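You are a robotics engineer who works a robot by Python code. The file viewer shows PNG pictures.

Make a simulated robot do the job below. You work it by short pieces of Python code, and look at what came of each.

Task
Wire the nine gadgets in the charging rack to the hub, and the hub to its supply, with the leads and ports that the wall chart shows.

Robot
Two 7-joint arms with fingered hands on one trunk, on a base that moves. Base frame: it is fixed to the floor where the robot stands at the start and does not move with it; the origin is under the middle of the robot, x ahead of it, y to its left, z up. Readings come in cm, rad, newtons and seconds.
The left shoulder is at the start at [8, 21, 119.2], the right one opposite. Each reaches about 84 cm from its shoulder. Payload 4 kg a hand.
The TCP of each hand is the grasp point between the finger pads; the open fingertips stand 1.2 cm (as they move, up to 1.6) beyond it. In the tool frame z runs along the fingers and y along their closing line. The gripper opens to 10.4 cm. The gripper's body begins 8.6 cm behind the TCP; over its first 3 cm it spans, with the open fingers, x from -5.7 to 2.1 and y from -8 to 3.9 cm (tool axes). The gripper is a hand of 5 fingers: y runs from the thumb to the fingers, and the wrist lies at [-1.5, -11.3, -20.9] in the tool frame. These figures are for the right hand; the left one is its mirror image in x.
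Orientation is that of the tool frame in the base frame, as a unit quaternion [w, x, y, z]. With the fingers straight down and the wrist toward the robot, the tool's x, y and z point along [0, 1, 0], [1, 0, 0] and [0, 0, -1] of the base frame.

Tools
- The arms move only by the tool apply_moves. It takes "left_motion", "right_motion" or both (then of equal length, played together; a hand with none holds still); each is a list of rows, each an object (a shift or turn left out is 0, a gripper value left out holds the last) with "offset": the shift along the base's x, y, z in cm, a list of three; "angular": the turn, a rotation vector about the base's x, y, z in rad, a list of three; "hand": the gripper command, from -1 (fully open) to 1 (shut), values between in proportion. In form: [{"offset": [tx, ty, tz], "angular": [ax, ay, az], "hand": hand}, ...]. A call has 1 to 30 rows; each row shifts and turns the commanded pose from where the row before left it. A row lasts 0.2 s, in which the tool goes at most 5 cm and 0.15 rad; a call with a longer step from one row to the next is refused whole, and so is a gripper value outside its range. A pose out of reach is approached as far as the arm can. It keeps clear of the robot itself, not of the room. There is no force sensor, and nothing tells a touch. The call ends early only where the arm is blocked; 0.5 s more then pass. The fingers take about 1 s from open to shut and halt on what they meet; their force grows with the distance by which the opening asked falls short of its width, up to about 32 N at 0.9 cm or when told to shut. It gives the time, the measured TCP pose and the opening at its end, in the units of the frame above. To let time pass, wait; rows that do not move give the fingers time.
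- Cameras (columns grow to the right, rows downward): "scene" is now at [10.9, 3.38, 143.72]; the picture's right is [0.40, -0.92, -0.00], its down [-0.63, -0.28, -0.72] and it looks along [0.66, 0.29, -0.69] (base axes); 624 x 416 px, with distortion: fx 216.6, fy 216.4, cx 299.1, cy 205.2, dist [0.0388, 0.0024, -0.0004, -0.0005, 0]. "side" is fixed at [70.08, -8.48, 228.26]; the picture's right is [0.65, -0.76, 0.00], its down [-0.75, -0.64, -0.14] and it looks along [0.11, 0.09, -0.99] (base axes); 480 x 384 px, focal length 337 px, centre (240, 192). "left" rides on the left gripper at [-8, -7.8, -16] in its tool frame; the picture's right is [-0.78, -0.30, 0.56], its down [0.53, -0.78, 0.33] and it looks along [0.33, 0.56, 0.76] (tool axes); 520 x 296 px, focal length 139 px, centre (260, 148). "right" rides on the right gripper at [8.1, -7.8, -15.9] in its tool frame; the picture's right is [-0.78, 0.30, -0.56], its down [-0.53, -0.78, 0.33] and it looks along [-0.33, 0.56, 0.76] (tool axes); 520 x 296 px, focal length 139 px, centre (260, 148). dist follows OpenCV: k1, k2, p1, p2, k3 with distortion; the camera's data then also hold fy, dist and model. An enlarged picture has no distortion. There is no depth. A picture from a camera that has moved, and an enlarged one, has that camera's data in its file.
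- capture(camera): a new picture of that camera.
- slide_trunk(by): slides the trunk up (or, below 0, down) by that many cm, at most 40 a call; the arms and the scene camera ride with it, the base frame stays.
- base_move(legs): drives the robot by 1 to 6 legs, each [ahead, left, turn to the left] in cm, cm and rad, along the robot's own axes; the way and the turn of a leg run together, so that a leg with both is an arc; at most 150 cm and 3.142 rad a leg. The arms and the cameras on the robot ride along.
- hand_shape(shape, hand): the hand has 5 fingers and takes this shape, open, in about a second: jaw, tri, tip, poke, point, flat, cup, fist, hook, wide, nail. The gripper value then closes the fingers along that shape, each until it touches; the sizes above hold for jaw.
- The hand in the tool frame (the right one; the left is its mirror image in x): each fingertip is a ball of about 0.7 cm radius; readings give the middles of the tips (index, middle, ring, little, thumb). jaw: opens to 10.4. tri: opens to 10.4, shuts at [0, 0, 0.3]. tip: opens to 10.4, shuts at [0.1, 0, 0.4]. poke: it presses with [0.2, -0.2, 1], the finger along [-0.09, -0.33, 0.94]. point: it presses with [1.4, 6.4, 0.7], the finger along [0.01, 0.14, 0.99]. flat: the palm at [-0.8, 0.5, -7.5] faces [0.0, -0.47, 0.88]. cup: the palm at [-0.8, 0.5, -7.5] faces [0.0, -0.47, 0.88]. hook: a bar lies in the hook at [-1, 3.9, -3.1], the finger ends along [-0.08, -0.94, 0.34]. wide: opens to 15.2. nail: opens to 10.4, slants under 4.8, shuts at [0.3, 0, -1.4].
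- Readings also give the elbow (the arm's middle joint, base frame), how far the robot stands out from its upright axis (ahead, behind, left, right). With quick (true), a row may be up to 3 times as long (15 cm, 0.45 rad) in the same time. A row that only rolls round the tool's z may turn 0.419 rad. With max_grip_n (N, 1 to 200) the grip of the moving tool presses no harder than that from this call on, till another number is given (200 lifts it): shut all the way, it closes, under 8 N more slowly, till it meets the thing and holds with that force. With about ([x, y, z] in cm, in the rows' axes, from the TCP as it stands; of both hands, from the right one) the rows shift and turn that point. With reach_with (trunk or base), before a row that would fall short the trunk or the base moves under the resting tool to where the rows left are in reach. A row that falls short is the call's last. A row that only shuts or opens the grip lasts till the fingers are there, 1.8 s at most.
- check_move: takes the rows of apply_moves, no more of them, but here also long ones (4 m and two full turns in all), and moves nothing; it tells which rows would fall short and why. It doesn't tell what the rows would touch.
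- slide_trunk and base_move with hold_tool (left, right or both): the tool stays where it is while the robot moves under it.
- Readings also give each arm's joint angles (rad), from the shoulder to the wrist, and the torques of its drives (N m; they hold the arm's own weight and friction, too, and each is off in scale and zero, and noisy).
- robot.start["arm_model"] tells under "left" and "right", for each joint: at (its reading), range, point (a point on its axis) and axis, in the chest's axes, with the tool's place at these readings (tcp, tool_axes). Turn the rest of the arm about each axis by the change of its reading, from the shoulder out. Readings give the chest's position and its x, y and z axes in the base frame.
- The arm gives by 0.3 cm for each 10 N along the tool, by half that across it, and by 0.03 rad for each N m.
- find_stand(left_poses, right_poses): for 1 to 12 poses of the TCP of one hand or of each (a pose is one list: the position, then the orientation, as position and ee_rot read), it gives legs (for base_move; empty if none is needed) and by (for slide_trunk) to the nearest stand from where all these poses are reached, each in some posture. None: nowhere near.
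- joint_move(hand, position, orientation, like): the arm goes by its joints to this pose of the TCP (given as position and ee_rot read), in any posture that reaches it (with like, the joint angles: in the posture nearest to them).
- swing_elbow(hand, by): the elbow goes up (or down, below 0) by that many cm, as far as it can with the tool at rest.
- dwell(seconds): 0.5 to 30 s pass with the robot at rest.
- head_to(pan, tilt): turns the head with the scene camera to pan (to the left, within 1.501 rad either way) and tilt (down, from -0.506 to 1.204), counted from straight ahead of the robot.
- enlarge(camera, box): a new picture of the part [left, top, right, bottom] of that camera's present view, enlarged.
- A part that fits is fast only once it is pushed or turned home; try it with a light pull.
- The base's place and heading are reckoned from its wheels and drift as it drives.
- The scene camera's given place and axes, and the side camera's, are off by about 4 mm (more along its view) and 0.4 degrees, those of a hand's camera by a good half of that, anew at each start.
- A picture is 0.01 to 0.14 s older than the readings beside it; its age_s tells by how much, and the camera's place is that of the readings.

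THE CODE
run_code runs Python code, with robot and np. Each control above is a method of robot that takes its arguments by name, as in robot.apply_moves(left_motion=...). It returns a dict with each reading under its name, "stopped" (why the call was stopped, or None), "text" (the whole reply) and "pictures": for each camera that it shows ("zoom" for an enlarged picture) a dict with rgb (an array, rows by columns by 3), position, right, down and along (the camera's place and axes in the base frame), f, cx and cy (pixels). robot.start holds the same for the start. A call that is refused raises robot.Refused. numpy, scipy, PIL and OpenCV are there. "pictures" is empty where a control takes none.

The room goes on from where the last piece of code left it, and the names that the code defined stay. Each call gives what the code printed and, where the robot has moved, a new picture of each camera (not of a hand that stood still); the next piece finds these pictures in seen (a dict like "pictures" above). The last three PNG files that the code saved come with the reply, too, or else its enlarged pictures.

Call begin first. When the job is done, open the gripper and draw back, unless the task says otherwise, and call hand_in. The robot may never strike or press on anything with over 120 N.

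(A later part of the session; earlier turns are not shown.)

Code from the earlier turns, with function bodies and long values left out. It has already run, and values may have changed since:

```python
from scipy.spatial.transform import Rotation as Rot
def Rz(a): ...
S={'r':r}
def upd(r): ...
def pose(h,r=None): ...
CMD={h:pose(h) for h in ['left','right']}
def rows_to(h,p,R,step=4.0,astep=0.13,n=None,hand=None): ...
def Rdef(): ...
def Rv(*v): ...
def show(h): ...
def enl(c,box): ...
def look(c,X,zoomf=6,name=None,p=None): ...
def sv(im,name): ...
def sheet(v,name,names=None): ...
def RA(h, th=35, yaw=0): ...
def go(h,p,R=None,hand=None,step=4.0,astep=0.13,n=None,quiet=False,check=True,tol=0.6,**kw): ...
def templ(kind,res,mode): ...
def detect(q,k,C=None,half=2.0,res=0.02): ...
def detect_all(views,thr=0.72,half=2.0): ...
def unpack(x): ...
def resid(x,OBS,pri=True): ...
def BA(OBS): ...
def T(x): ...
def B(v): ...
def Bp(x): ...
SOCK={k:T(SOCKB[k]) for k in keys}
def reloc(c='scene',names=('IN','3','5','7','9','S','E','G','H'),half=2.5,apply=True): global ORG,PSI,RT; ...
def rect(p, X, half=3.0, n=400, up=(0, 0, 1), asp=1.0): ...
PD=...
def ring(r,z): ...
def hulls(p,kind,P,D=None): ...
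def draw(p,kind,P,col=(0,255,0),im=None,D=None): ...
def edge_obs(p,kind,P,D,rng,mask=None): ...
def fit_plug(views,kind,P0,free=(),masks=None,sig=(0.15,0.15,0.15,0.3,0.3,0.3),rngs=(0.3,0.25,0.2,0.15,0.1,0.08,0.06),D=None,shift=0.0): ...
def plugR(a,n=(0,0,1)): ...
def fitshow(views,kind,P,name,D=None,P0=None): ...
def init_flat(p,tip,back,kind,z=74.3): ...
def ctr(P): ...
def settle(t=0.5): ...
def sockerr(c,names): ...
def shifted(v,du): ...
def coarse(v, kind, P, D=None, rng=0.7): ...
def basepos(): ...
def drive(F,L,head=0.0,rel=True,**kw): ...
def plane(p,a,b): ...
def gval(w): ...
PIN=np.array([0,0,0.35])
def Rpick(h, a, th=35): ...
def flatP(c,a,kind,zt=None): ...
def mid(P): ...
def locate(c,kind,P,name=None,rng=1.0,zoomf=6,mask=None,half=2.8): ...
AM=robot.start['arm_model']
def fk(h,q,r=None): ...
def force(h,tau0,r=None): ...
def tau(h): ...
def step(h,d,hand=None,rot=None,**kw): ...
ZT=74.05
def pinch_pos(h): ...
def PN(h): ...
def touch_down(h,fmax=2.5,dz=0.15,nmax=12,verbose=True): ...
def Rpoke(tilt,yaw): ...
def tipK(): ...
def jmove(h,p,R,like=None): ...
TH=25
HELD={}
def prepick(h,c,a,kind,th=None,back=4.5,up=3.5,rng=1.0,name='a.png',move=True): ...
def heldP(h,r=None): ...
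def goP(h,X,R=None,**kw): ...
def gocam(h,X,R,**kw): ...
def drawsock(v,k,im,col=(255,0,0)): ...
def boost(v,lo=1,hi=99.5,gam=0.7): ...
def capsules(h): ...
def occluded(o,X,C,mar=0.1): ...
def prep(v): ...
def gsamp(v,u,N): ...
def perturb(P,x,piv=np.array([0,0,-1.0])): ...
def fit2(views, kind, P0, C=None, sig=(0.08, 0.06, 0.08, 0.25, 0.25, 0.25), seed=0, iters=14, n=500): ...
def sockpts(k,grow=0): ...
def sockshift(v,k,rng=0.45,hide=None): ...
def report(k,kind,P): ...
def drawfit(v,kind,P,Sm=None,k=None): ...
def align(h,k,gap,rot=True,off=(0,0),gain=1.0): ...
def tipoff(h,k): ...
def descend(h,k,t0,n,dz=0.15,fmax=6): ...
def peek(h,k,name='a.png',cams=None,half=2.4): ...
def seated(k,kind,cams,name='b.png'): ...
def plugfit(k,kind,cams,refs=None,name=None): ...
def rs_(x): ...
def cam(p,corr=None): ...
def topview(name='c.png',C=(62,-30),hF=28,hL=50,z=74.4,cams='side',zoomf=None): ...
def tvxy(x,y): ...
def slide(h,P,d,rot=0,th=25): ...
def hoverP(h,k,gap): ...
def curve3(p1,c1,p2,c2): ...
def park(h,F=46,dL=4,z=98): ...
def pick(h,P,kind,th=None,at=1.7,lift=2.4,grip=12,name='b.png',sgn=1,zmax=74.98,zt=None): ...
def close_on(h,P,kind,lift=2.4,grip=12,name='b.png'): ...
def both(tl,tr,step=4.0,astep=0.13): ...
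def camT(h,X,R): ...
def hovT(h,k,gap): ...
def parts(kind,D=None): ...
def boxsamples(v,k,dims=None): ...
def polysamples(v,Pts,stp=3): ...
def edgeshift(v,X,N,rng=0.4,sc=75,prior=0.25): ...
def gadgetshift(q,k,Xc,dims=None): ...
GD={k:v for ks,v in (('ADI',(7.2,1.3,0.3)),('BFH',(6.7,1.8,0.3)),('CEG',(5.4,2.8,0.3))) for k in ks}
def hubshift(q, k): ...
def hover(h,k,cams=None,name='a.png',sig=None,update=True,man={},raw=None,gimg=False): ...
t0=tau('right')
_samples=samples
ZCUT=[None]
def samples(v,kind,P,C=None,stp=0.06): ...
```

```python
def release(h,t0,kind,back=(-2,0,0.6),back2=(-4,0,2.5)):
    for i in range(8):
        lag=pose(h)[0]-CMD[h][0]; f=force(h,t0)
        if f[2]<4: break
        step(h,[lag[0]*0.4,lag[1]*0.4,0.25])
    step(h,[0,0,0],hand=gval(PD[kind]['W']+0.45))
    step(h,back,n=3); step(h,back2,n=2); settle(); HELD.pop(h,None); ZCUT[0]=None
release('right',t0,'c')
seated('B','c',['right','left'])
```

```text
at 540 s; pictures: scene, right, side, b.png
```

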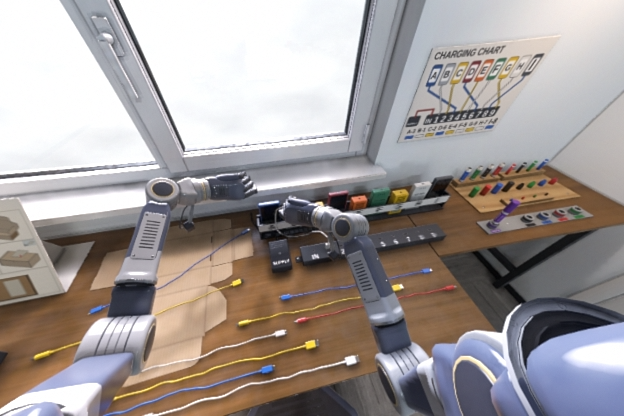

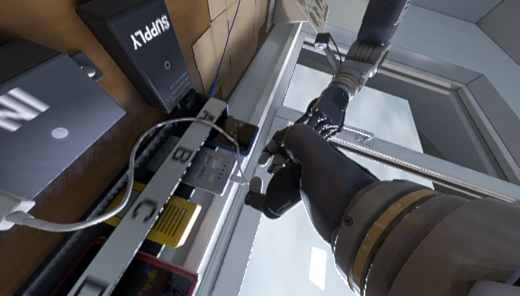

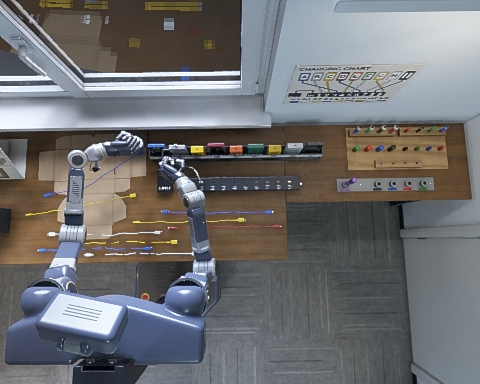

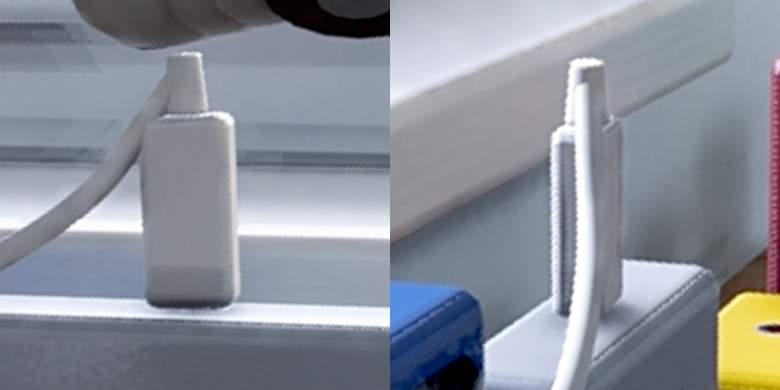

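```python
def fkc(h,q):
    m=AM[h]; Rc=np.eye(3); tc=np.zeros(3); pts=[];axs=[]
    for i in range(7):
        a=np.array(m['axis'][i]); a/=np.linalg.norm(a); p=np.array(m['point'][i]); pts.append(Rc@p+tc); axs.append(Rc@a)
        K=np.array([[0,-a[2],a[1]],[a[2],0,-a[0]],[-a[1],a[0],0]]); t=q[i]-m['at'][i]; Ri=np.eye(3)+np.sin(t)*K+(1-np.cos(t))*K@K
        tc=Rc@(p-Ri@p)+tc; Rc=Rc@Ri
    return Rc@np.array(m['tcp'])+tc,Rc@np.array(m['tool_axes']).T,np.array(pts),np.array(axs)
def ik(h,p,R,base,z=119.2,head=0,q0=None,its=80):
    Rb=Rz(head); p=Rb.T@(np.array(p)-[base[0],base[1],z]); R=Rb.T@R; rg=np.array(AM[h]['range']); mid_=rg.mean(1); hw=(rg[:,1]-rg[:,0])/2
    q=np.array(q0 if q0 is not None else [0.3,0.4,-0.2,1.6,0.5,-1.2,-1.0],float)
    for it in range(its):
        t,Rt,pts,axs=fkc(h,q); e=np.concatenate([(p-t)/30,Rot.from_matrix(R@Rt.T).as_rotvec()]); J=np.vstack([np.cross(axs,t-pts).T/30,axs.T])
        Jp=J.T@np.linalg.inv(J@J.T+1e-3*np.eye(6)); u=(q-mid_)/hw; g=-0.3*u**5/hw
        dq=Jp@e+(np.eye(7)-Jp@J)@g*(it<its-8); q=np.clip(q+dq*min(1,0.4/max(1e-9,abs(dq).max())),rg[:,0],rg[:,1])
    t,Rt,pts,axs=fkc(h,q); err=np.linalg.norm(p-t)+30*np.linalg.norm(Rot.from_matrix(R@Rt.T).as_rotvec())
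    return q,err,np.minimum(q-rg[:,0],rg[:,1]-q).min(),Rb@pts[3]+[base[0],base[1],z]
step('right',[-6,-4,6],n=3); step('left',[-10,8,4],n=4); park('right'); park('left')
R=Rpick('right',(0,-1),25); X=np.array([56,-52.5,74.85])-R@PN('right')
for base in [(15,-15),(20,-15),(20,-25),(20,-35),(25,-25),(25,-35),(15,-35)]:
    for z in (119,112):
        q,e,m,el=ik('right',X,R,base,z,q0=[0.8,0.9,-0.8,0.9,1.8,-1.5,-2.5]); print(base,z,q.round(2),round(e,2),round(m,2),el.round(0))
topview('c.png',(66,-30),26,46)
```

```text
(15, -15) 119 [ 0.61  1.18 -2.02  0.88  1.43 -1.74 -2.6 ] 0.0 0.27 [ 45. -54. 108.]
(15, -15) 112 [ 0.66  1.38 -2.09  1.08  1.6  -1.79 -2.54] 0.0 0.22 [ 45. -56. 107.]
(20, -15) 119 [ 0.75  1.21 -2.12  1.13  1.44 -1.7  -2.47] 0.0 0.31 [ 47. -57. 109.]
(20, -15) 112 [ 0.78  1.42 -2.15  1.32  1.61 -1.74 -2.42] 0.0 0.27 [ 48. -58. 108.]
(20, -25) 119 [ 0.53  1.18 -2.09  1.15  1.57 -1.7  -2.25] 0.0 0.3 [ 51. -62. 109.]
(20, -25) 112 [ 0.56  1.39 -2.11  1.34  1.74 -1.74 -2.19] 0.0 0.27 [ 52. -63. 108.]
(20, -35) 119 [ 0.25  1.14 -2.    1.05  1.67 -1.71 -2.11] 0.0 0.29 [ 54. -65. 107.]
(20, -35) 112 [ 0.29  1.34 -2.03  1.25  1.84 -1.75 -2.03] 0.0 0.26 [ 55. -66. 106.]
(25, -25) 119 [ 0.63  1.18 -2.16  1.36  1.54 -1.66 -2.12] 0.0 0.35 [ 55. -64. 109.]
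(25, -25) 112 [ 0.65  1.39 -2.15  1.54  1.71 -1.69 -2.07] 0.0 0.32 [ 56. -65. 108.]
(25, -35) 119 [ 0.34  1.13 -2.06  1.27  1.66 -1.66 -1.96] 0.0 0.35 [ 58. -67. 107.]
(25, -35) 112 [ 0.36  1.34 -2.07  1.45  1.83 -1.68 -1.89] 0.0 0.32 [ 60. -68. 106.]
(15, -35) 119 [ 0.14  1.13 -1.91  0.79  1.64 -1.78 -2.27] 0.0 0.23 [ 50. -62. 107.]
(15, -35) 112 [ 0.21  1.33 -2.    1.    1.82 -1.82 -2.18] 0.0 0.19 [ 51. -64. 106.]
at 549 s; pictures: scene, right, left, side, c.png
```

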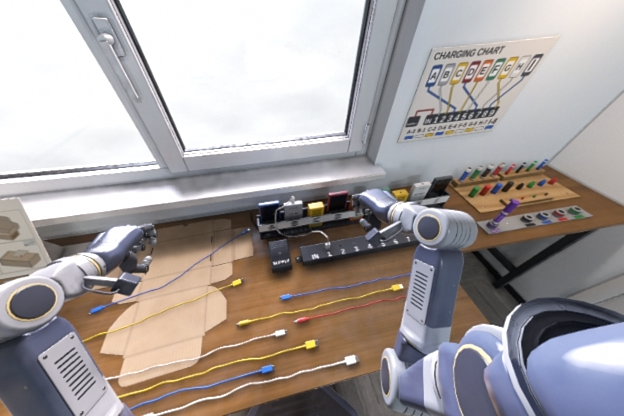

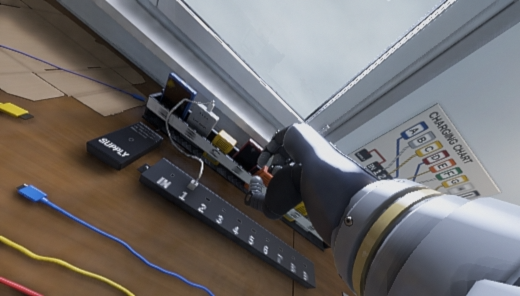

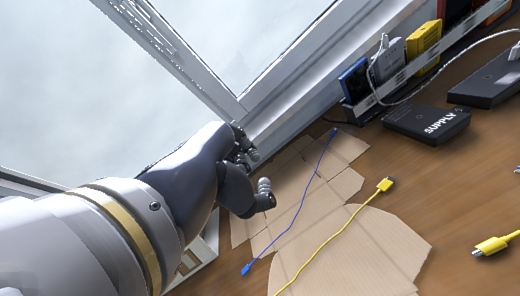

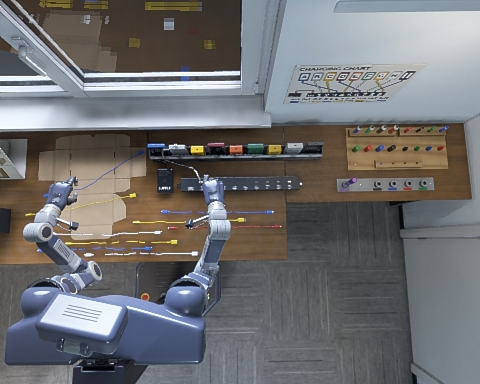

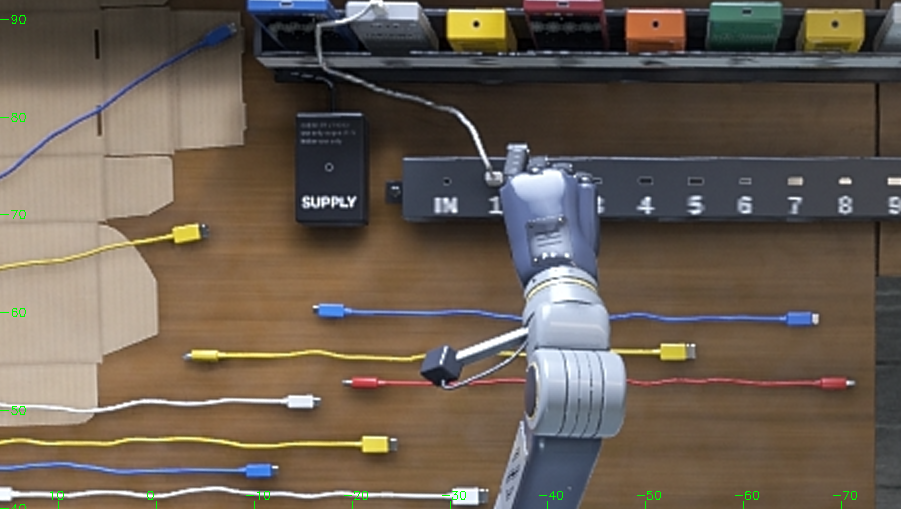

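```python
def insT(h,k,th=25,dz=1.6):
    R=RA(h,th); return SOCK[k]+[-0.4,0,dz]-R@PN(h),R
def obsT(h,k,dist=29,th=20,yaw=25,dF=None,dz=None):
    s=1 if h=='left' else -1; R=Rv(0,0,-s*yaw)@RA(h,th)
    if dF is None: dF=-10 if k in GD else -6
    if dz is None: dz=8 if k in GD else 10.7
    return camT(h,SOCK[k]+[dF,s*dist,dz],R)
def survey(ts,bases,z=119.2):
    for b in bases:
        out=[]
        for h,(p,R),q0 in ts:
            q,e,m,el=ik(h,p,R,b,z,q0=q0); out.append(f"{h[0]} e{e:.1f} m{m:.2f} q4 {q[3]:.2f} q7 {q[6]:.2f} elz {el[2]:.0f}")
        print(b,' | '.join(out))
Q180=[0.55,1.2,-2.1,1.2,1.55,-1.7,-2.25]; QRA=[0.3,0.3,-0.3,1.5,1.0,-1.0,-2.3]
survey([('right',(X,R),Q180),('right',insT('right','2'),QRA),('left',obsT('left','2'),QRA),('right',insT('right','C'),QRA),('left',obsT('left','C'),QRA)],[(15,-20),(15,-30),(20,-20),(20,-30),(20,-37),(24,-30)])
```

```text
(15, -20) r e0.0 m0.26 q4 0.90 q7 -2.50 elz 108 | r e0.0 m0.27 q4 1.26 q7 -2.73 elz 90 | l e0.0 m0.45 q4 1.06 q7 -2.55 elz 94 | r e0.0 m0.57 q4 0.95 q7 -2.43 elz 95 | l e0.0 m0.28 q4 0.61 q7 -2.72 elz 102
(15, -30) r e0.0 m0.25 q4 0.85 q7 -2.33 elz 108 | r e0.0 m0.44 q4 1.32 q7 -2.57 elz 89 | l e0.0 m0.35 q4 1.10 q7 -2.65 elz 94 | r e0.0 m0.81 q4 0.94 q7 -2.19 elz 95 | l e0.0 m0.19 q4 0.57 q7 -2.81 elz 102
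(20, -20) r e0.0 m0.31 q4 1.15 q7 -2.35 elz 109 | r e0.0 m0.24 q4 1.43 q7 -2.76 elz 89 | l e0.0 m0.57 q4 1.30 q7 -2.43 elz 92 | r e0.0 m0.67 q4 1.21 q7 -2.33 elz 92 | l e0.0 m0.47 q4 0.97 q7 -2.54 elz 97
(20, -30) r e0.0 m0.30 q4 1.11 q7 -2.17 elz 108 | r e0.0 m0.40 q4 1.49 q7 -2.60 elz 89 | l e0.0 m0.43 q4 1.34 q7 -2.57 elz 92 | r e0.0 m0.96 q4 1.20 q7 -2.04 elz 93 | l e0.0 m0.36 q4 0.94 q7 -2.64 elz 98
(20, -37) r e0.0 m0.29 q4 1.01 q7 -2.09 elz 107 | r e0.0 m0.61 q4 1.47 q7 -2.39 elz 89 | l e0.0 m0.35 q4 1.30 q7 -2.65 elz 92 | r e0.0 m1.09 q4 1.13 q7 -1.79 elz 93 | l e0.0 m0.27 q4 0.83 q7 -2.73 elz 99
(24, -30) r e0.0 m0.34 q4 1.28 q7 -2.06 elz 108 | r e0.0 m0.36 q4 1.61 q7 -2.64 elz 90 | l e0.0 m0.46 q4 1.50 q7 -2.54 elz 90 | r e0.0 m1.00 q4 1.38 q7 -2.01 elz 91 | l e0.0 m0.45 q4 1.16 q7 -2.55 elz 95
at 549 s; pictures: none, as the robot has not moved
```

```python
drive(20,-32)
upd(robot.hand_shape(shape='tip',hand='right')); step('right',[0,0,0],hand=gval(2.4))
R=Rpick('right',(0,-1),25)
go('right',[60,-48,98],Rv(0,0,60)@Rv(0,-10,0)@Rdef())
q,e,m,el=ik('right',[56,-48,88],R,basepos()[0],q0=Q180); print(q,e,m)
jmove('right',[56,-48,88],R,like=q)
P=flatP((56,-53.2),(0,-1),'a')
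go('right',mid(P)+[0,4.5,5]-R@PIN,R); settle()
Pw=locate('right','a',P,'a.png')
```

```text
base (array([ 19.819, -32.281]), np.float64(-0.008758468683214393))
reloc n 7 deg 0.061 shift [ 0.017 -0.168] res 0.043
right p [ 60.183 -47.765  98.17 ] err [0.183 0.235 0.17 ] rot err deg [-0.226  0.196 -0.105] open 2.22 q [ 0.442  0.476 -0.188  2.053  0.99  -1.988 -0.648]
[ 0.268  1.523 -1.991  1.343  2.011 -1.811 -1.956] 9.028151110462866e-14 0.1956497789729994
right p [ 55.946 -48.01   87.8  ] err [-0.054 -0.01  -0.2  ] rot err deg [0.272 0.116 0.127] open 2.23 q [ 0.25   1.524 -1.984  1.342  2.012 -1.813 -1.957]
right p [ 56.193 -48.61   79.77 ] err [ 0.193 -0.058  0.003] rot err deg [-0.059 -0.028  0.112] open 2.23 q [ 0.206  1.349 -2.068  1.187  1.887 -1.712 -2.035]
plug mid [ 55.963 -52.775  74.45 ] dir deg -89.5 [(157, 0.005, 0.99)]
at 562 s; pictures: scene, right, left, side, a.png
```

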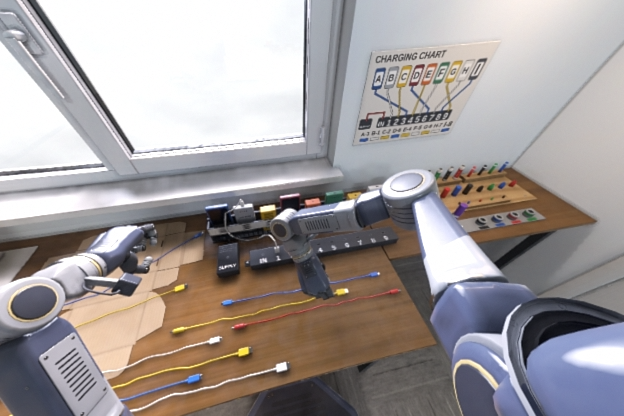

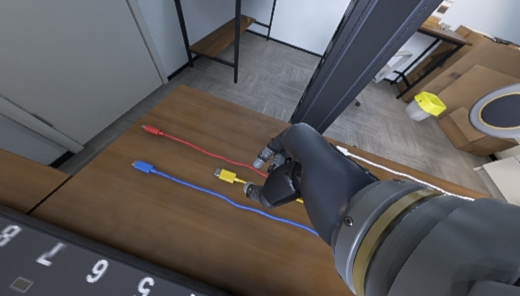

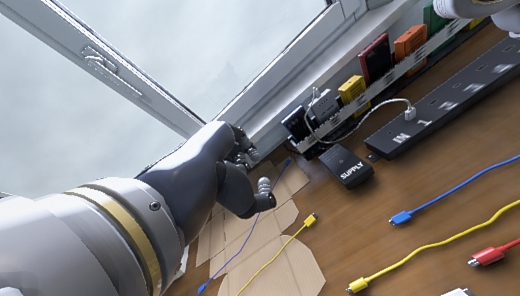

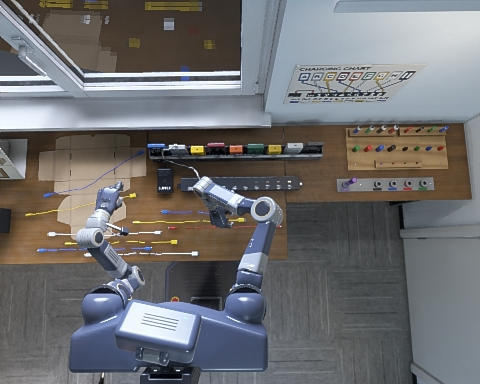

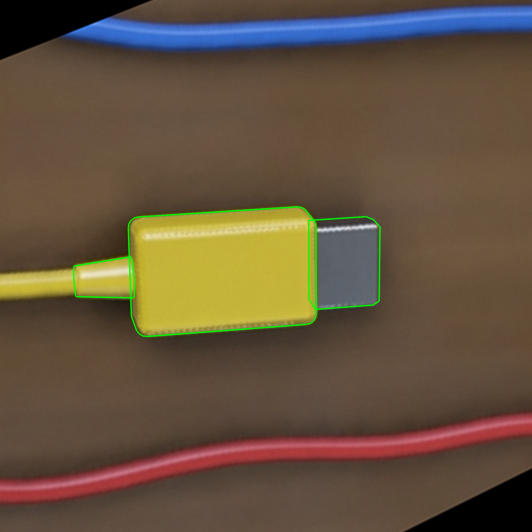

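```python
def spread(h,P,w=6.5,th=25,at=1.7):
    a=P[1][:,2]; R=Rpick(h,a,th); c=P[0]-a*at; c[2]=ZT+0.95; pn=PIN+[0,-0.08,0]
    go(h,c+[0,0,1.5]-R@pn,R,quiet=True); go(h,c+[0,0,0.5]-R@pn,R,quiet=True)
    t0=touch_down(h,fmax=1.5,verbose=False); print('touch',pinch_pos(h))
    step(h,[0,0,0.1]); w0=S['r'][h+'_opening']
    upd(robot.apply_moves(**{h+'_motion':[{'hand':gval(x)} for x in np.linspace(w0+0.5,w,6)]}))
    step(h,[0,0,0],hand=gval(3.0)); step(h,[0,0,5],n=2)
spread('right',Pw)
step('right',[0,0,2]); upd(robot.hand_shape(shape='nail',hand='right')); step('right',[0,0,0],hand=gval(2.7))
Pw=prepick('right',mid(Pw)[:2],Pw[1][:2,2],'a',rng=1.6)
```

```text
touch [ 55.82  -52.219  75.052]
right p [ 55.651 -48.693  76.98 ] err [-0.275 -0.004 -0.063] rot err deg [ 0.002 -0.042  0.012] open 2.68 q [ 0.194  1.292 -2.087  1.143  1.848 -1.679 -2.058]
plug mid [ 56.029 -52.831  74.45 ] dir deg -89.6 [(153, 0.005, 0.99)]
at 576 s; pictures: scene, right, side, a.png
```

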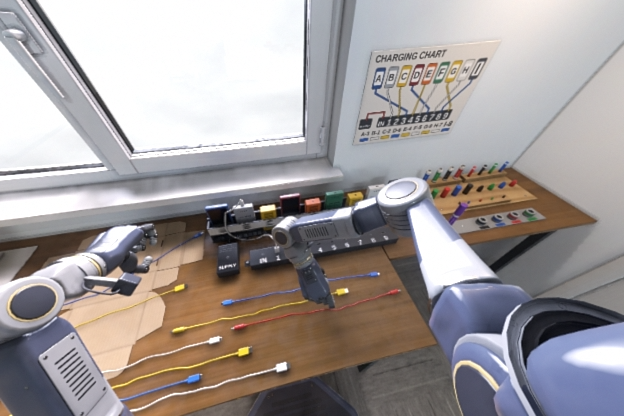

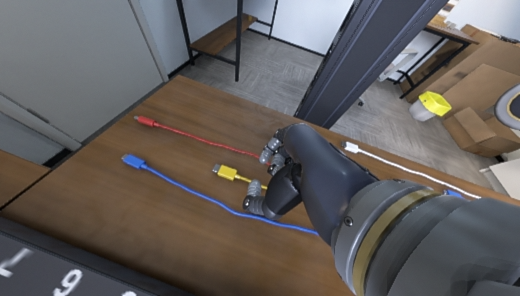

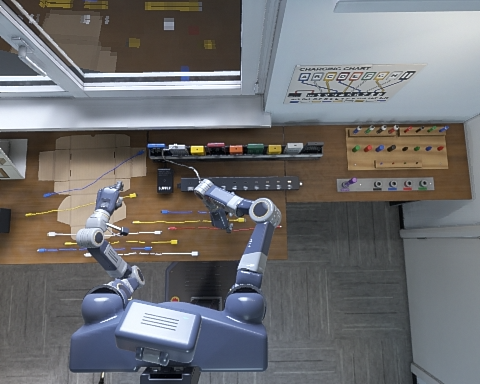

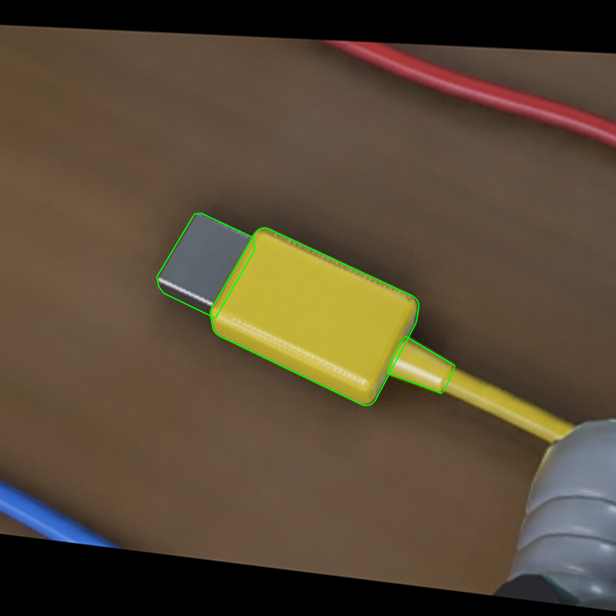

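```python
pick('right',Pw,'a',at=1.8,zmax=75.05)
```

```text
touch at [ 56.037 -52.364  74.744] aim [ 56.026 -52.331  74.85 ] [ 0.7 -0.   4.1]
opening 1.02 0.99 [0.34, 1.14, -1.29] [0.28, -1.51, -1.41]
at 584 s; pictures: scene, right, side, b.png
```

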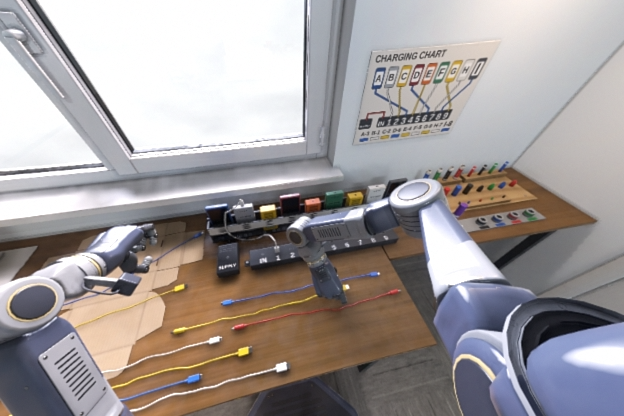

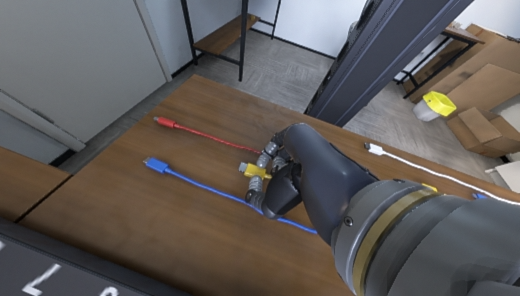

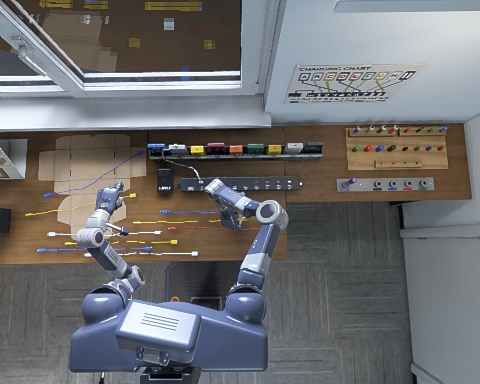

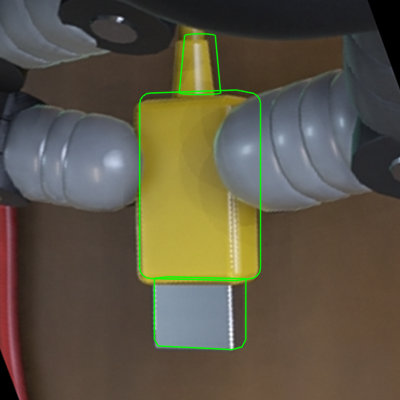

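```python
goP('right',[57,-46,86],step=3)
goP('right',[62,-41,90],RA('right',TH),step=3,astep=0.12); print(T(S['r']['right_elbow']))
print(robot.check_move(right_motion=rows_to('right',insT('right','2',dz=3.8)[0],RA('right',TH)))['text'])
q=look('scene',[64,-35,84],3,'b.png')
```

```text
right p [ 57.198 -46.347  84.62 ] err [0.195 0.067 0.027] rot err deg [-0.146  0.015  0.116] open 0.98 q [ 0.168  1.442 -2.002  1.21   1.963 -1.794 -1.995]
right p [ 63.415 -40.988  89.65 ] err [0.008 0.012 0.063] rot err deg [0.062 0.024 0.169] open 0.98 q [ 1.635  0.723 -2.262  2.112  0.34  -0.375 -1.089]
[ 24.   -73.95  97.73]
every row is in reach
right fingertips at the last pose, as now bent (base frame): [[80.3, 19.5, 81.0], [78.7, 16.1, 84.0], [79.0, 15.9, 85.7], [79.1, 15.9, 87.0], [82.0, 17.4, 81.1]]
at 590 s; pictures: scene, right, side, b.png
```

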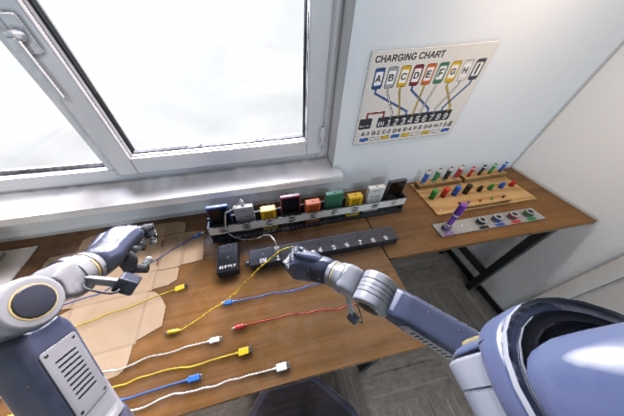

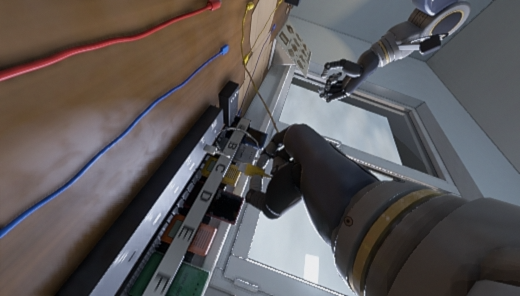

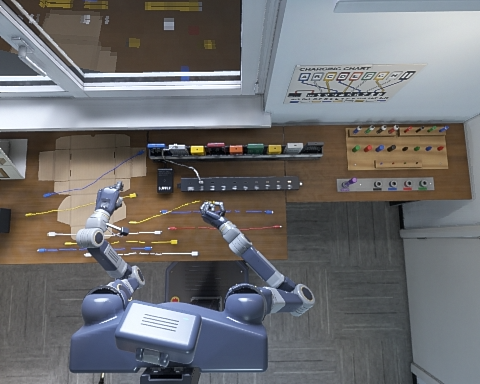

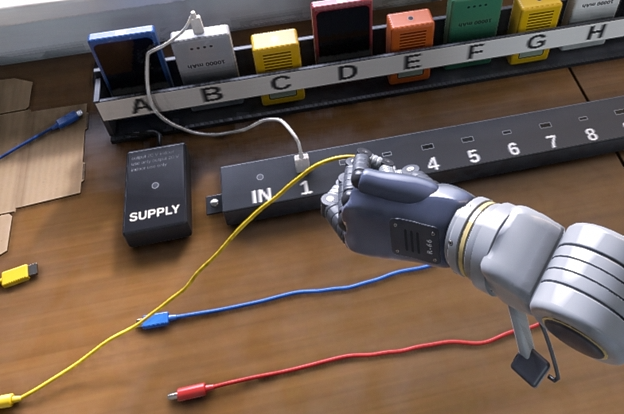

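```python
goP('right',[72.6,-40,85],step=3)
both(obsT('left','2',dF=-9,dist=28),hovT('right','2',1.1)); settle()
P=hover('right','2')
```

```text
right p [ 73.978 -39.943  84.62 ] err [-0.029  0.057  0.033] rot err deg [0.178 0.318 0.143] open 0.96 q [ 1.119  0.73  -1.881  1.682  0.492 -0.23  -1.08 ]
left p [ 76.742 -26.369  89.88 ] err [-0.068  0.218 -0.108] rot err deg [ 0.287 -0.141  0.186] open 2.4 q [ 0.466  0.342 -0.473  1.482  1.321 -1.171 -2.564]
right p [ 73.904 -40.066  80.72 ] err [-0.086 -0.04   0.039] rot err deg [0.12  0.171 0.156] open 0.96 q [ 1.112  0.689 -1.929  1.562  0.466 -0.115 -1.094]
  right ref score 0.75 shift cm [-0.172 -0.063]
  left ref score 0.94 shift cm [ 0.    -0.066]
  fit [(161, 0.98), (119, 0.82)] moved [ 0.16   0.002 -0.029] opening 0.96
tip-sock [ 0.109 -0.142  1.075]  lean of tip F -0.3 L -2.1 yaw -2.4
at 595 s; pictures: scene, right, left, side, a.png
```

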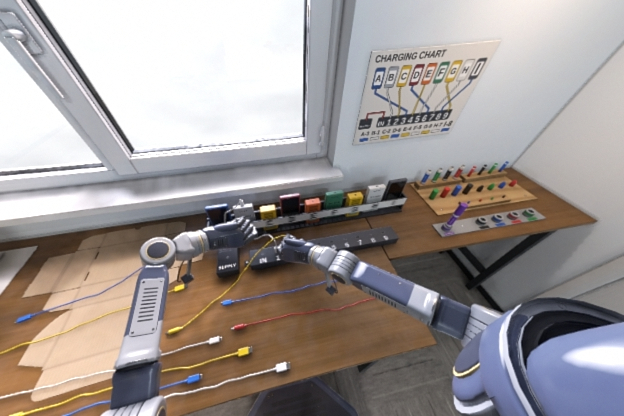

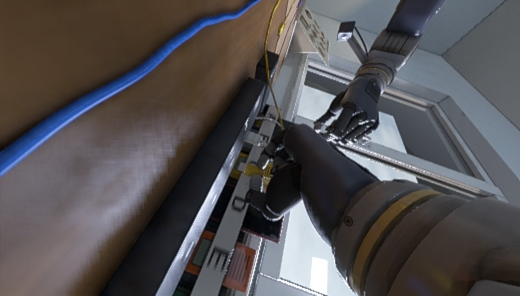

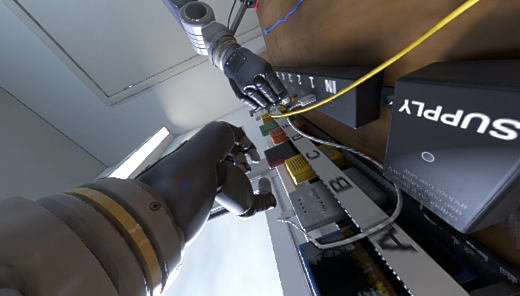

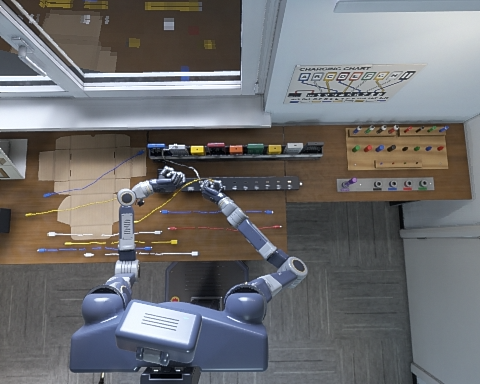

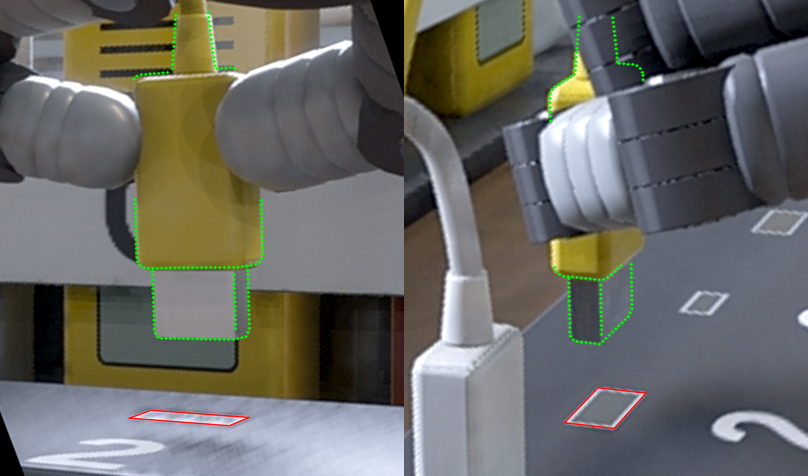

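```python
align('right','2',0.45)
P=hover('right','2',sig=(0.04,0.03,0.05,0.15,0.15,0.15)); show('right')
```

```text
right ref score 0.79 shift cm [-0.037 -0.03 ]
  left ref score 0.88 shift cm [0.01  0.027]
  fit [(163, 0.99), (120, 0.88)] moved [-0.033 -0.019 -0.07 ] opening 0.96
tip-sock [-0.038 -0.084  0.51 ]  lean of tip F -0.9 L 0.4 yaw 1.6
right p [ 73.798 -40.063  80.23 ] err [-0.07  -0.125  0.169] rot err deg [0.281 0.119 0.03 ] open 0.96 q [ 1.086  0.757 -1.983  1.52   0.515  0.003 -1.059]
at 597 s; pictures: scene, right, side, a.png
```

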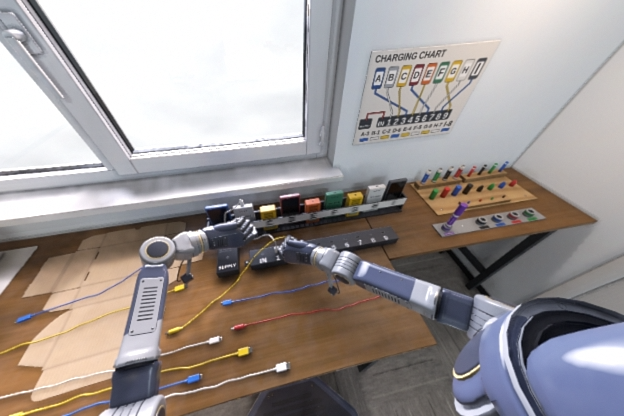

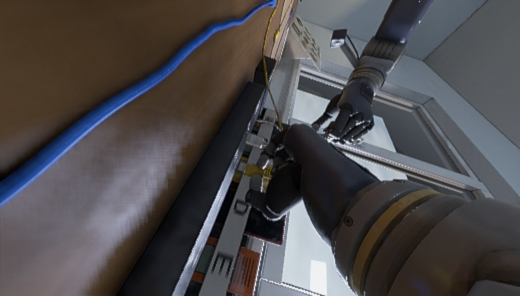

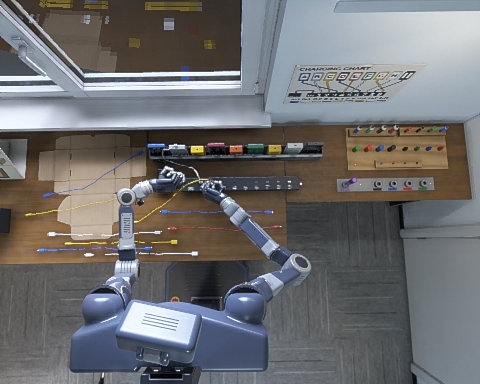

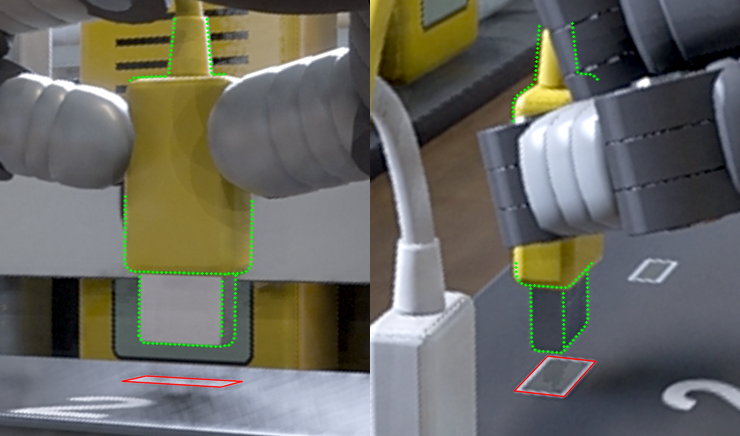

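```python
FF={'f':0}
def press(h,k,t0,n,dz=0.15,fmax=6,kF=0.015,kL=0.013,quiet=False):
    s=1 if h=='right' else -1; log=[]
    for i in range(n):
        f=max(0,force(h,t0)[2]); f=f if f>1.5 else 0; df=f-FF['f']; FF['f']=f
        step(h,[-kF*df,-s*kL*df,-dz]); f=force(h,t0); d=tipoff(h,k); log.append(f"z{d[2]:.2f} f{f[0]:.1f},{f[1]:.1f},{f[2]:.1f}")
        if f[2]>fmax: break
    print(' | '.join(log),'open',S['r'][h+'_opening']); return d,f
def enter(h,k,trim=None,fmax=4.5):
    d=tipoff(h,k); FF['f']=0; t0=tau(h)
    tr=-0.8*d[:2] if trim is None else trim
    step(h,[tr[0],tr[1],-max(0,d[2]-0.2)]); press(h,k,t0,7,fmax=fmax); peek(h,k); return t0
t0=enter('right','2')
```

```text
z-0.06 f-1.5,-1.3,0.8 | z-0.15 f-0.1,-0.6,1.4 | z-0.29 f-0.3,-0.3,2.8 | z-0.40 f0.9,0.9,2.5 | z-0.53 f-2.2,-0.1,5.9 open 0.89
at 600 s; pictures: scene, right, side, a.png
```

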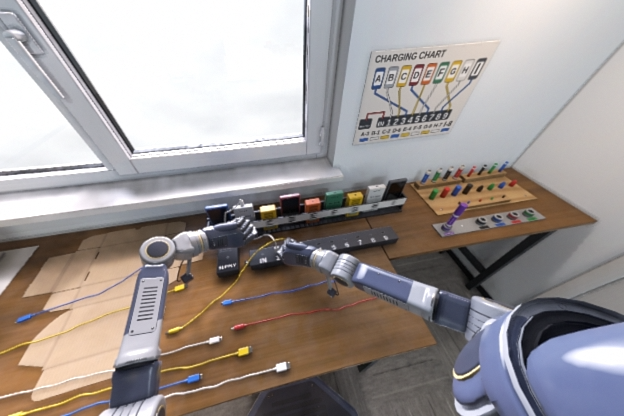

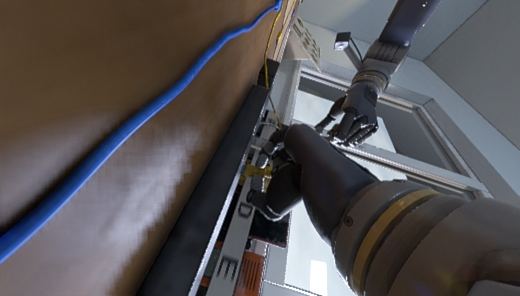

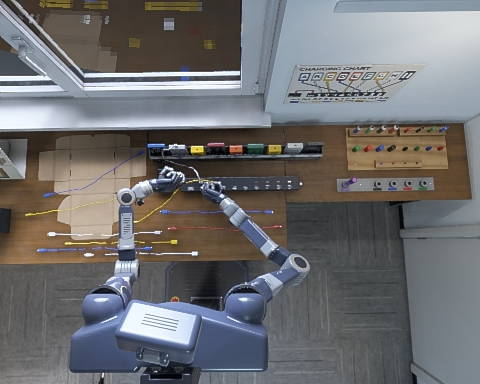

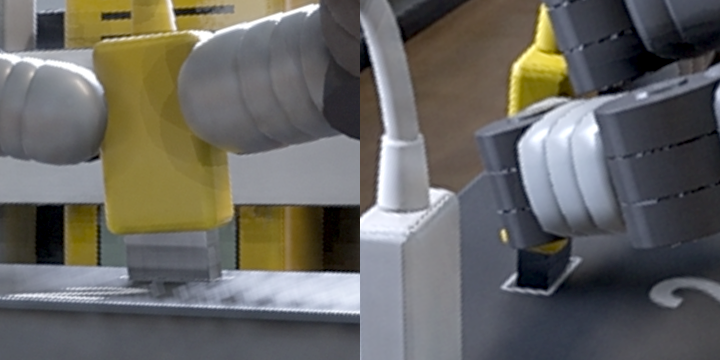

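```python
def lean(h,k,name='a.png'):
    ZCUT[0]=SOCK[k][2]; kind=HELD[h]['kind']; P0=heldP(h); cams=[h,'left' if h=='right' else 'right']; X=SOCK[k]+[0,0,1.6]
    # orientation only: each view may slide on its own
    vs=[]
    for c in cams:
        v=boost(rect(look(c,X,6),X,2.6,390,asp=0.85)); Sm=samples(v,kind,P0,capsules(h)); d,s=edgeshift(v,P0[0]+Sm[0]@P0[1].T,Sm[1],rng=0.5,prior=0.5); vs.append(shifted(v,d))
    P,q,Sm=fit2(vs,kind,P0,capsules(h),sig=(0.1,0.1,0.06,0.15,0.15,0.15)); a=P[1][:,2]
    print(f'lean of tip F {np.degrees(a[0]):.1f} L {np.degrees(a[1]):.1f}',q)
    sv(np.hstack([drawfit(v,kind,P,s_) for v,s_ in zip(vs,Sm)]),name); return a[:2]
a_=lean('right','2'); show('right')
```

```text
lean of tip F 3.8 L -3.2 [(116, 0.97), (68, 0.74)]
right p [ 73.688 -39.741  79.19 ] err [-0.173  0.162  0.189] rot err deg [ 0.282 -0.155  0.071] open 0.89 q [ 1.079  0.74  -1.99   1.487  0.506  0.03  -1.063]
at 600 s; pictures: a.png
```

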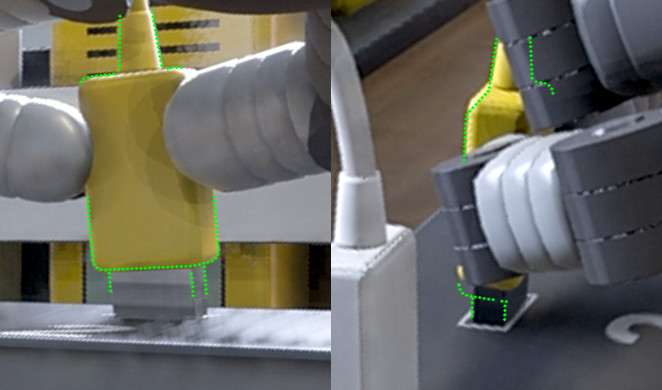

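```python
def press(h,k,t0,n,dz=0.15,fmax=6,kF=0.006,kL=0.005,gain=0.6,off=(0,0)):
    s=1 if h=='right' else -1; log=[]
    for i in range(n):
        f=max(0,force(h,t0)[2]); e=tipoff(h,k)[:2]-np.array([-kF*f,-s*kL*f])-off; c=np.clip(-gain*e,-0.15,0.15)
        step(h,[c[0],c[1],-dz]); f=force(h,t0); d=tipoff(h,k); log.append(f"({d[0]:.2f},{d[1]:.2f},{d[2]:.2f}) f{f[0]:.0f},{f[1]:.0f},{f[2]:.1f}")
        if f[2]>fmax: break
    print(' | '.join(log),'open',S['r'][h+'_opening']); return d,f
step('right',[0,0,0.12]); press('right','2',t0,2,dz=0.0,fmax=20)
step('right',[0,0,0],hand=1.0,max_grip_n=28)
press('right','2',t0,6,fmax=10.5); peek('right','2')
```

```text
(-0.09,-0.10,-0.46) f-1,1,5.2 | (-0.06,-0.06,-0.47) f-4,-1,6.0 open 0.9
(0.03,-0.01,-0.56) f-2,-1,5.3 | (-0.05,0.02,-0.63) f-2,-2,8.1 | (0.01,0.10,-0.62) f-3,-1,8.6 | (-0.04,0.21,-0.68) f0,2,9.0 | (-0.11,0.03,-0.90) f1,3,8.9 | (-0.12,-0.07,-1.06) f-2,2,10.1 open 0.8
at 605 s; pictures: scene, right, side, a.png
```

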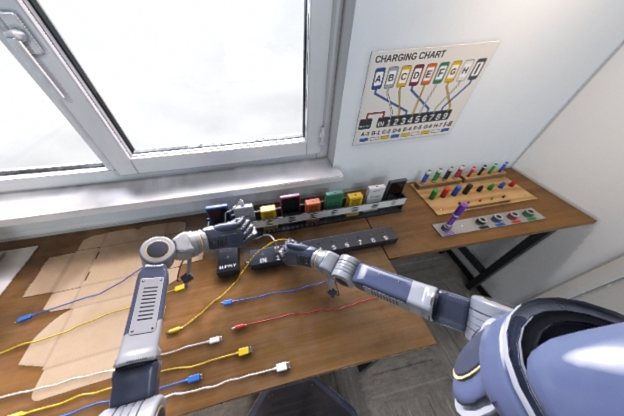

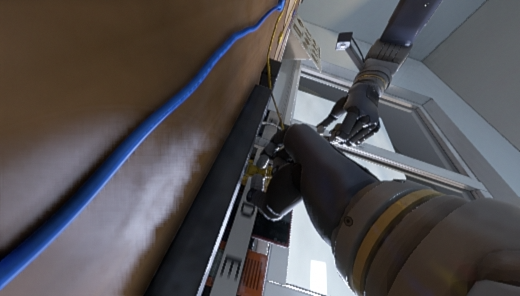

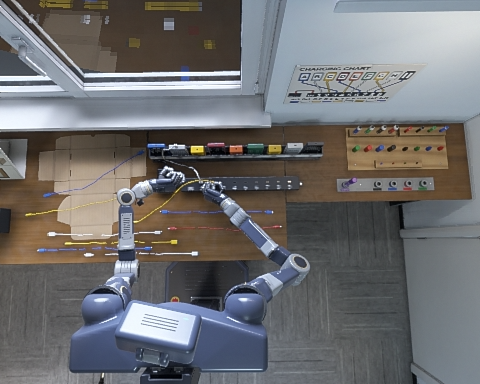

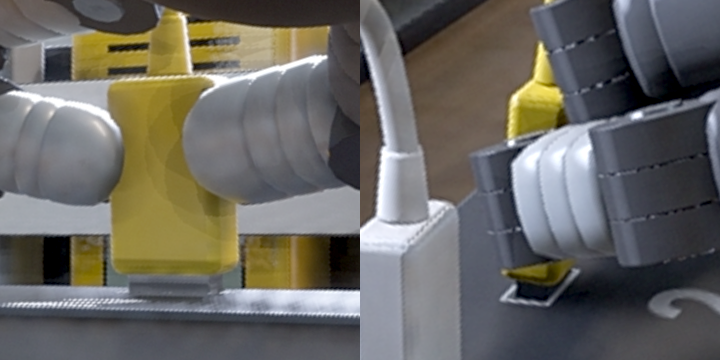

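```python
press('right','2',t0,7,fmax=14.5,off=(0.04,0)); peek('right','2')
```

```text
(-0.10,-0.07,-1.23) f2,3,9.2 | (-0.10,-0.05,-1.25) f-2,2,12.0 | (-0.05,-0.04,-1.27) f-5,-0,15.2 open 0.8
at 607 s; pictures: scene, side, a.png
```

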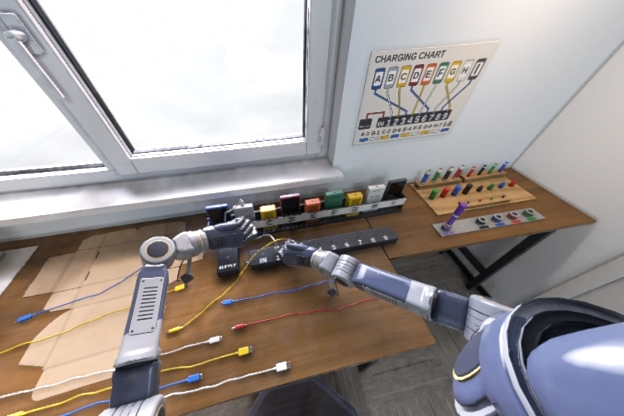

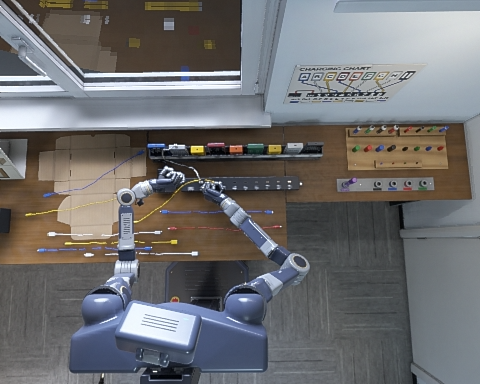

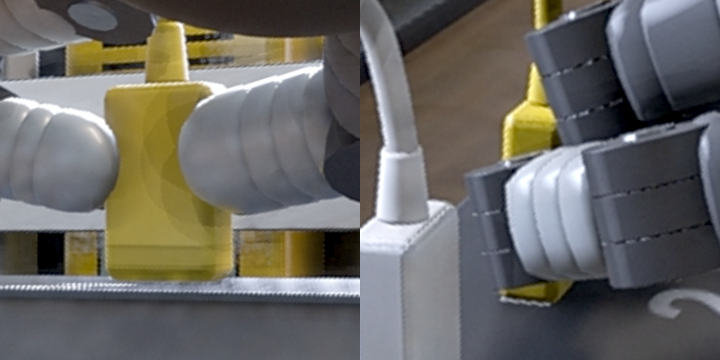

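```python
release('right',t0,'a',back2=(-4,-1,2.5))
seated('2','a',['right','left'])
step('right',[-3,-3,7],n=3); step('left',[-10,10,6],n=4); park('left'); park('right',F=42)
topview('c.png',(66,-25),24,40)
```

```text
at 620 s; pictures: scene, right, left, side, b.png, c.png
```

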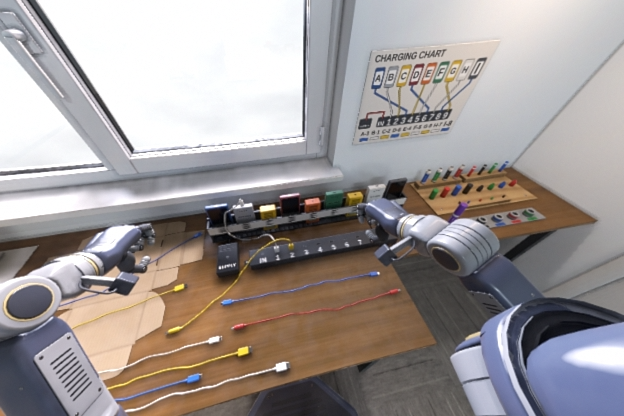

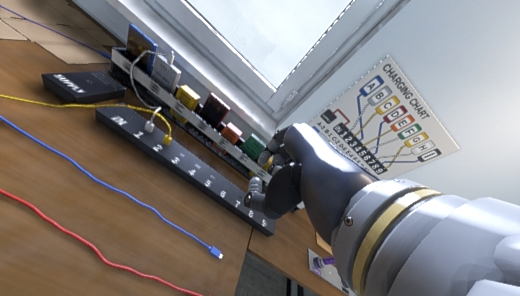

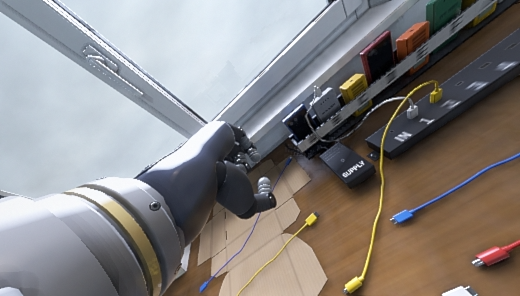

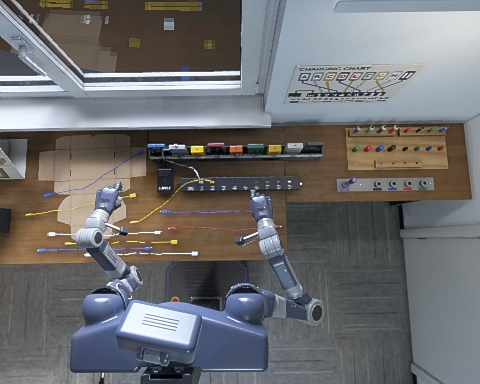

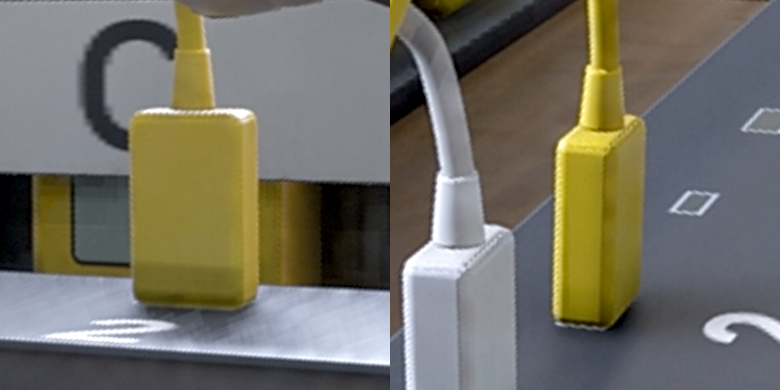

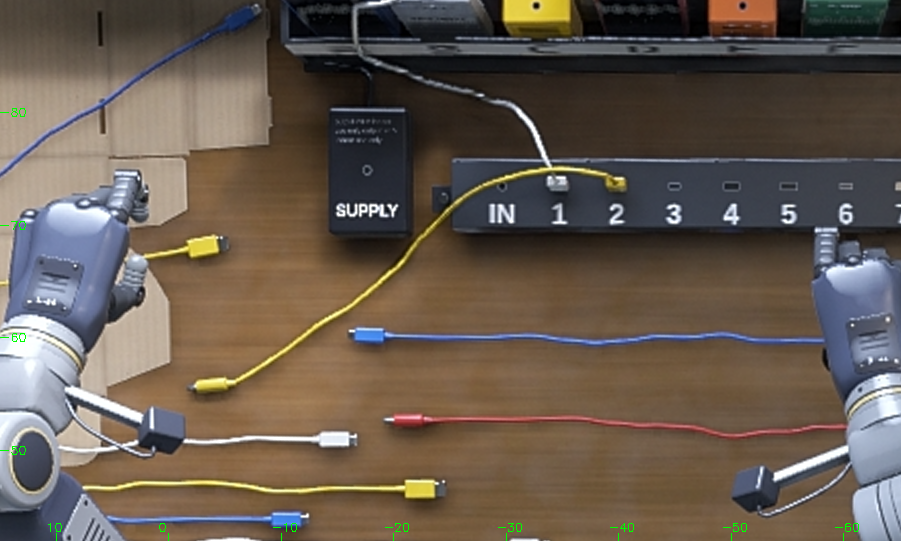

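```python
park('left',F=40,dL=22)
go('right',[60,-25,92],Rpick('right',(0,1),TH),hand=gval(2.2))
Pw=prepick('right',(55.7,-3.8),(-0.05,1),'o')
```

```text
right p [ 60.11  -25.006  91.94 ] err [ 0.11  -0.006 -0.06 ] rot err deg [-0.05   0.279 -0.048] open 2.15 q [ 0.283  0.625 -1.272  1.993  0.187 -1.501  1.33 ]
right p [55.783 -7.701 77.1  ] err [-0.121  0.181 -0.093] rot err deg [ 0.198  0.26  -0.018] open 2.15 q [-0.382  0.649 -1.246  1.295 -0.056 -1.136  1.782]
plug mid [55.781 -3.904 74.6  ] dir deg 96.5 [(140, 0.005, 0.97)]
at 627 s; pictures: scene, right, left, side, a.png
```

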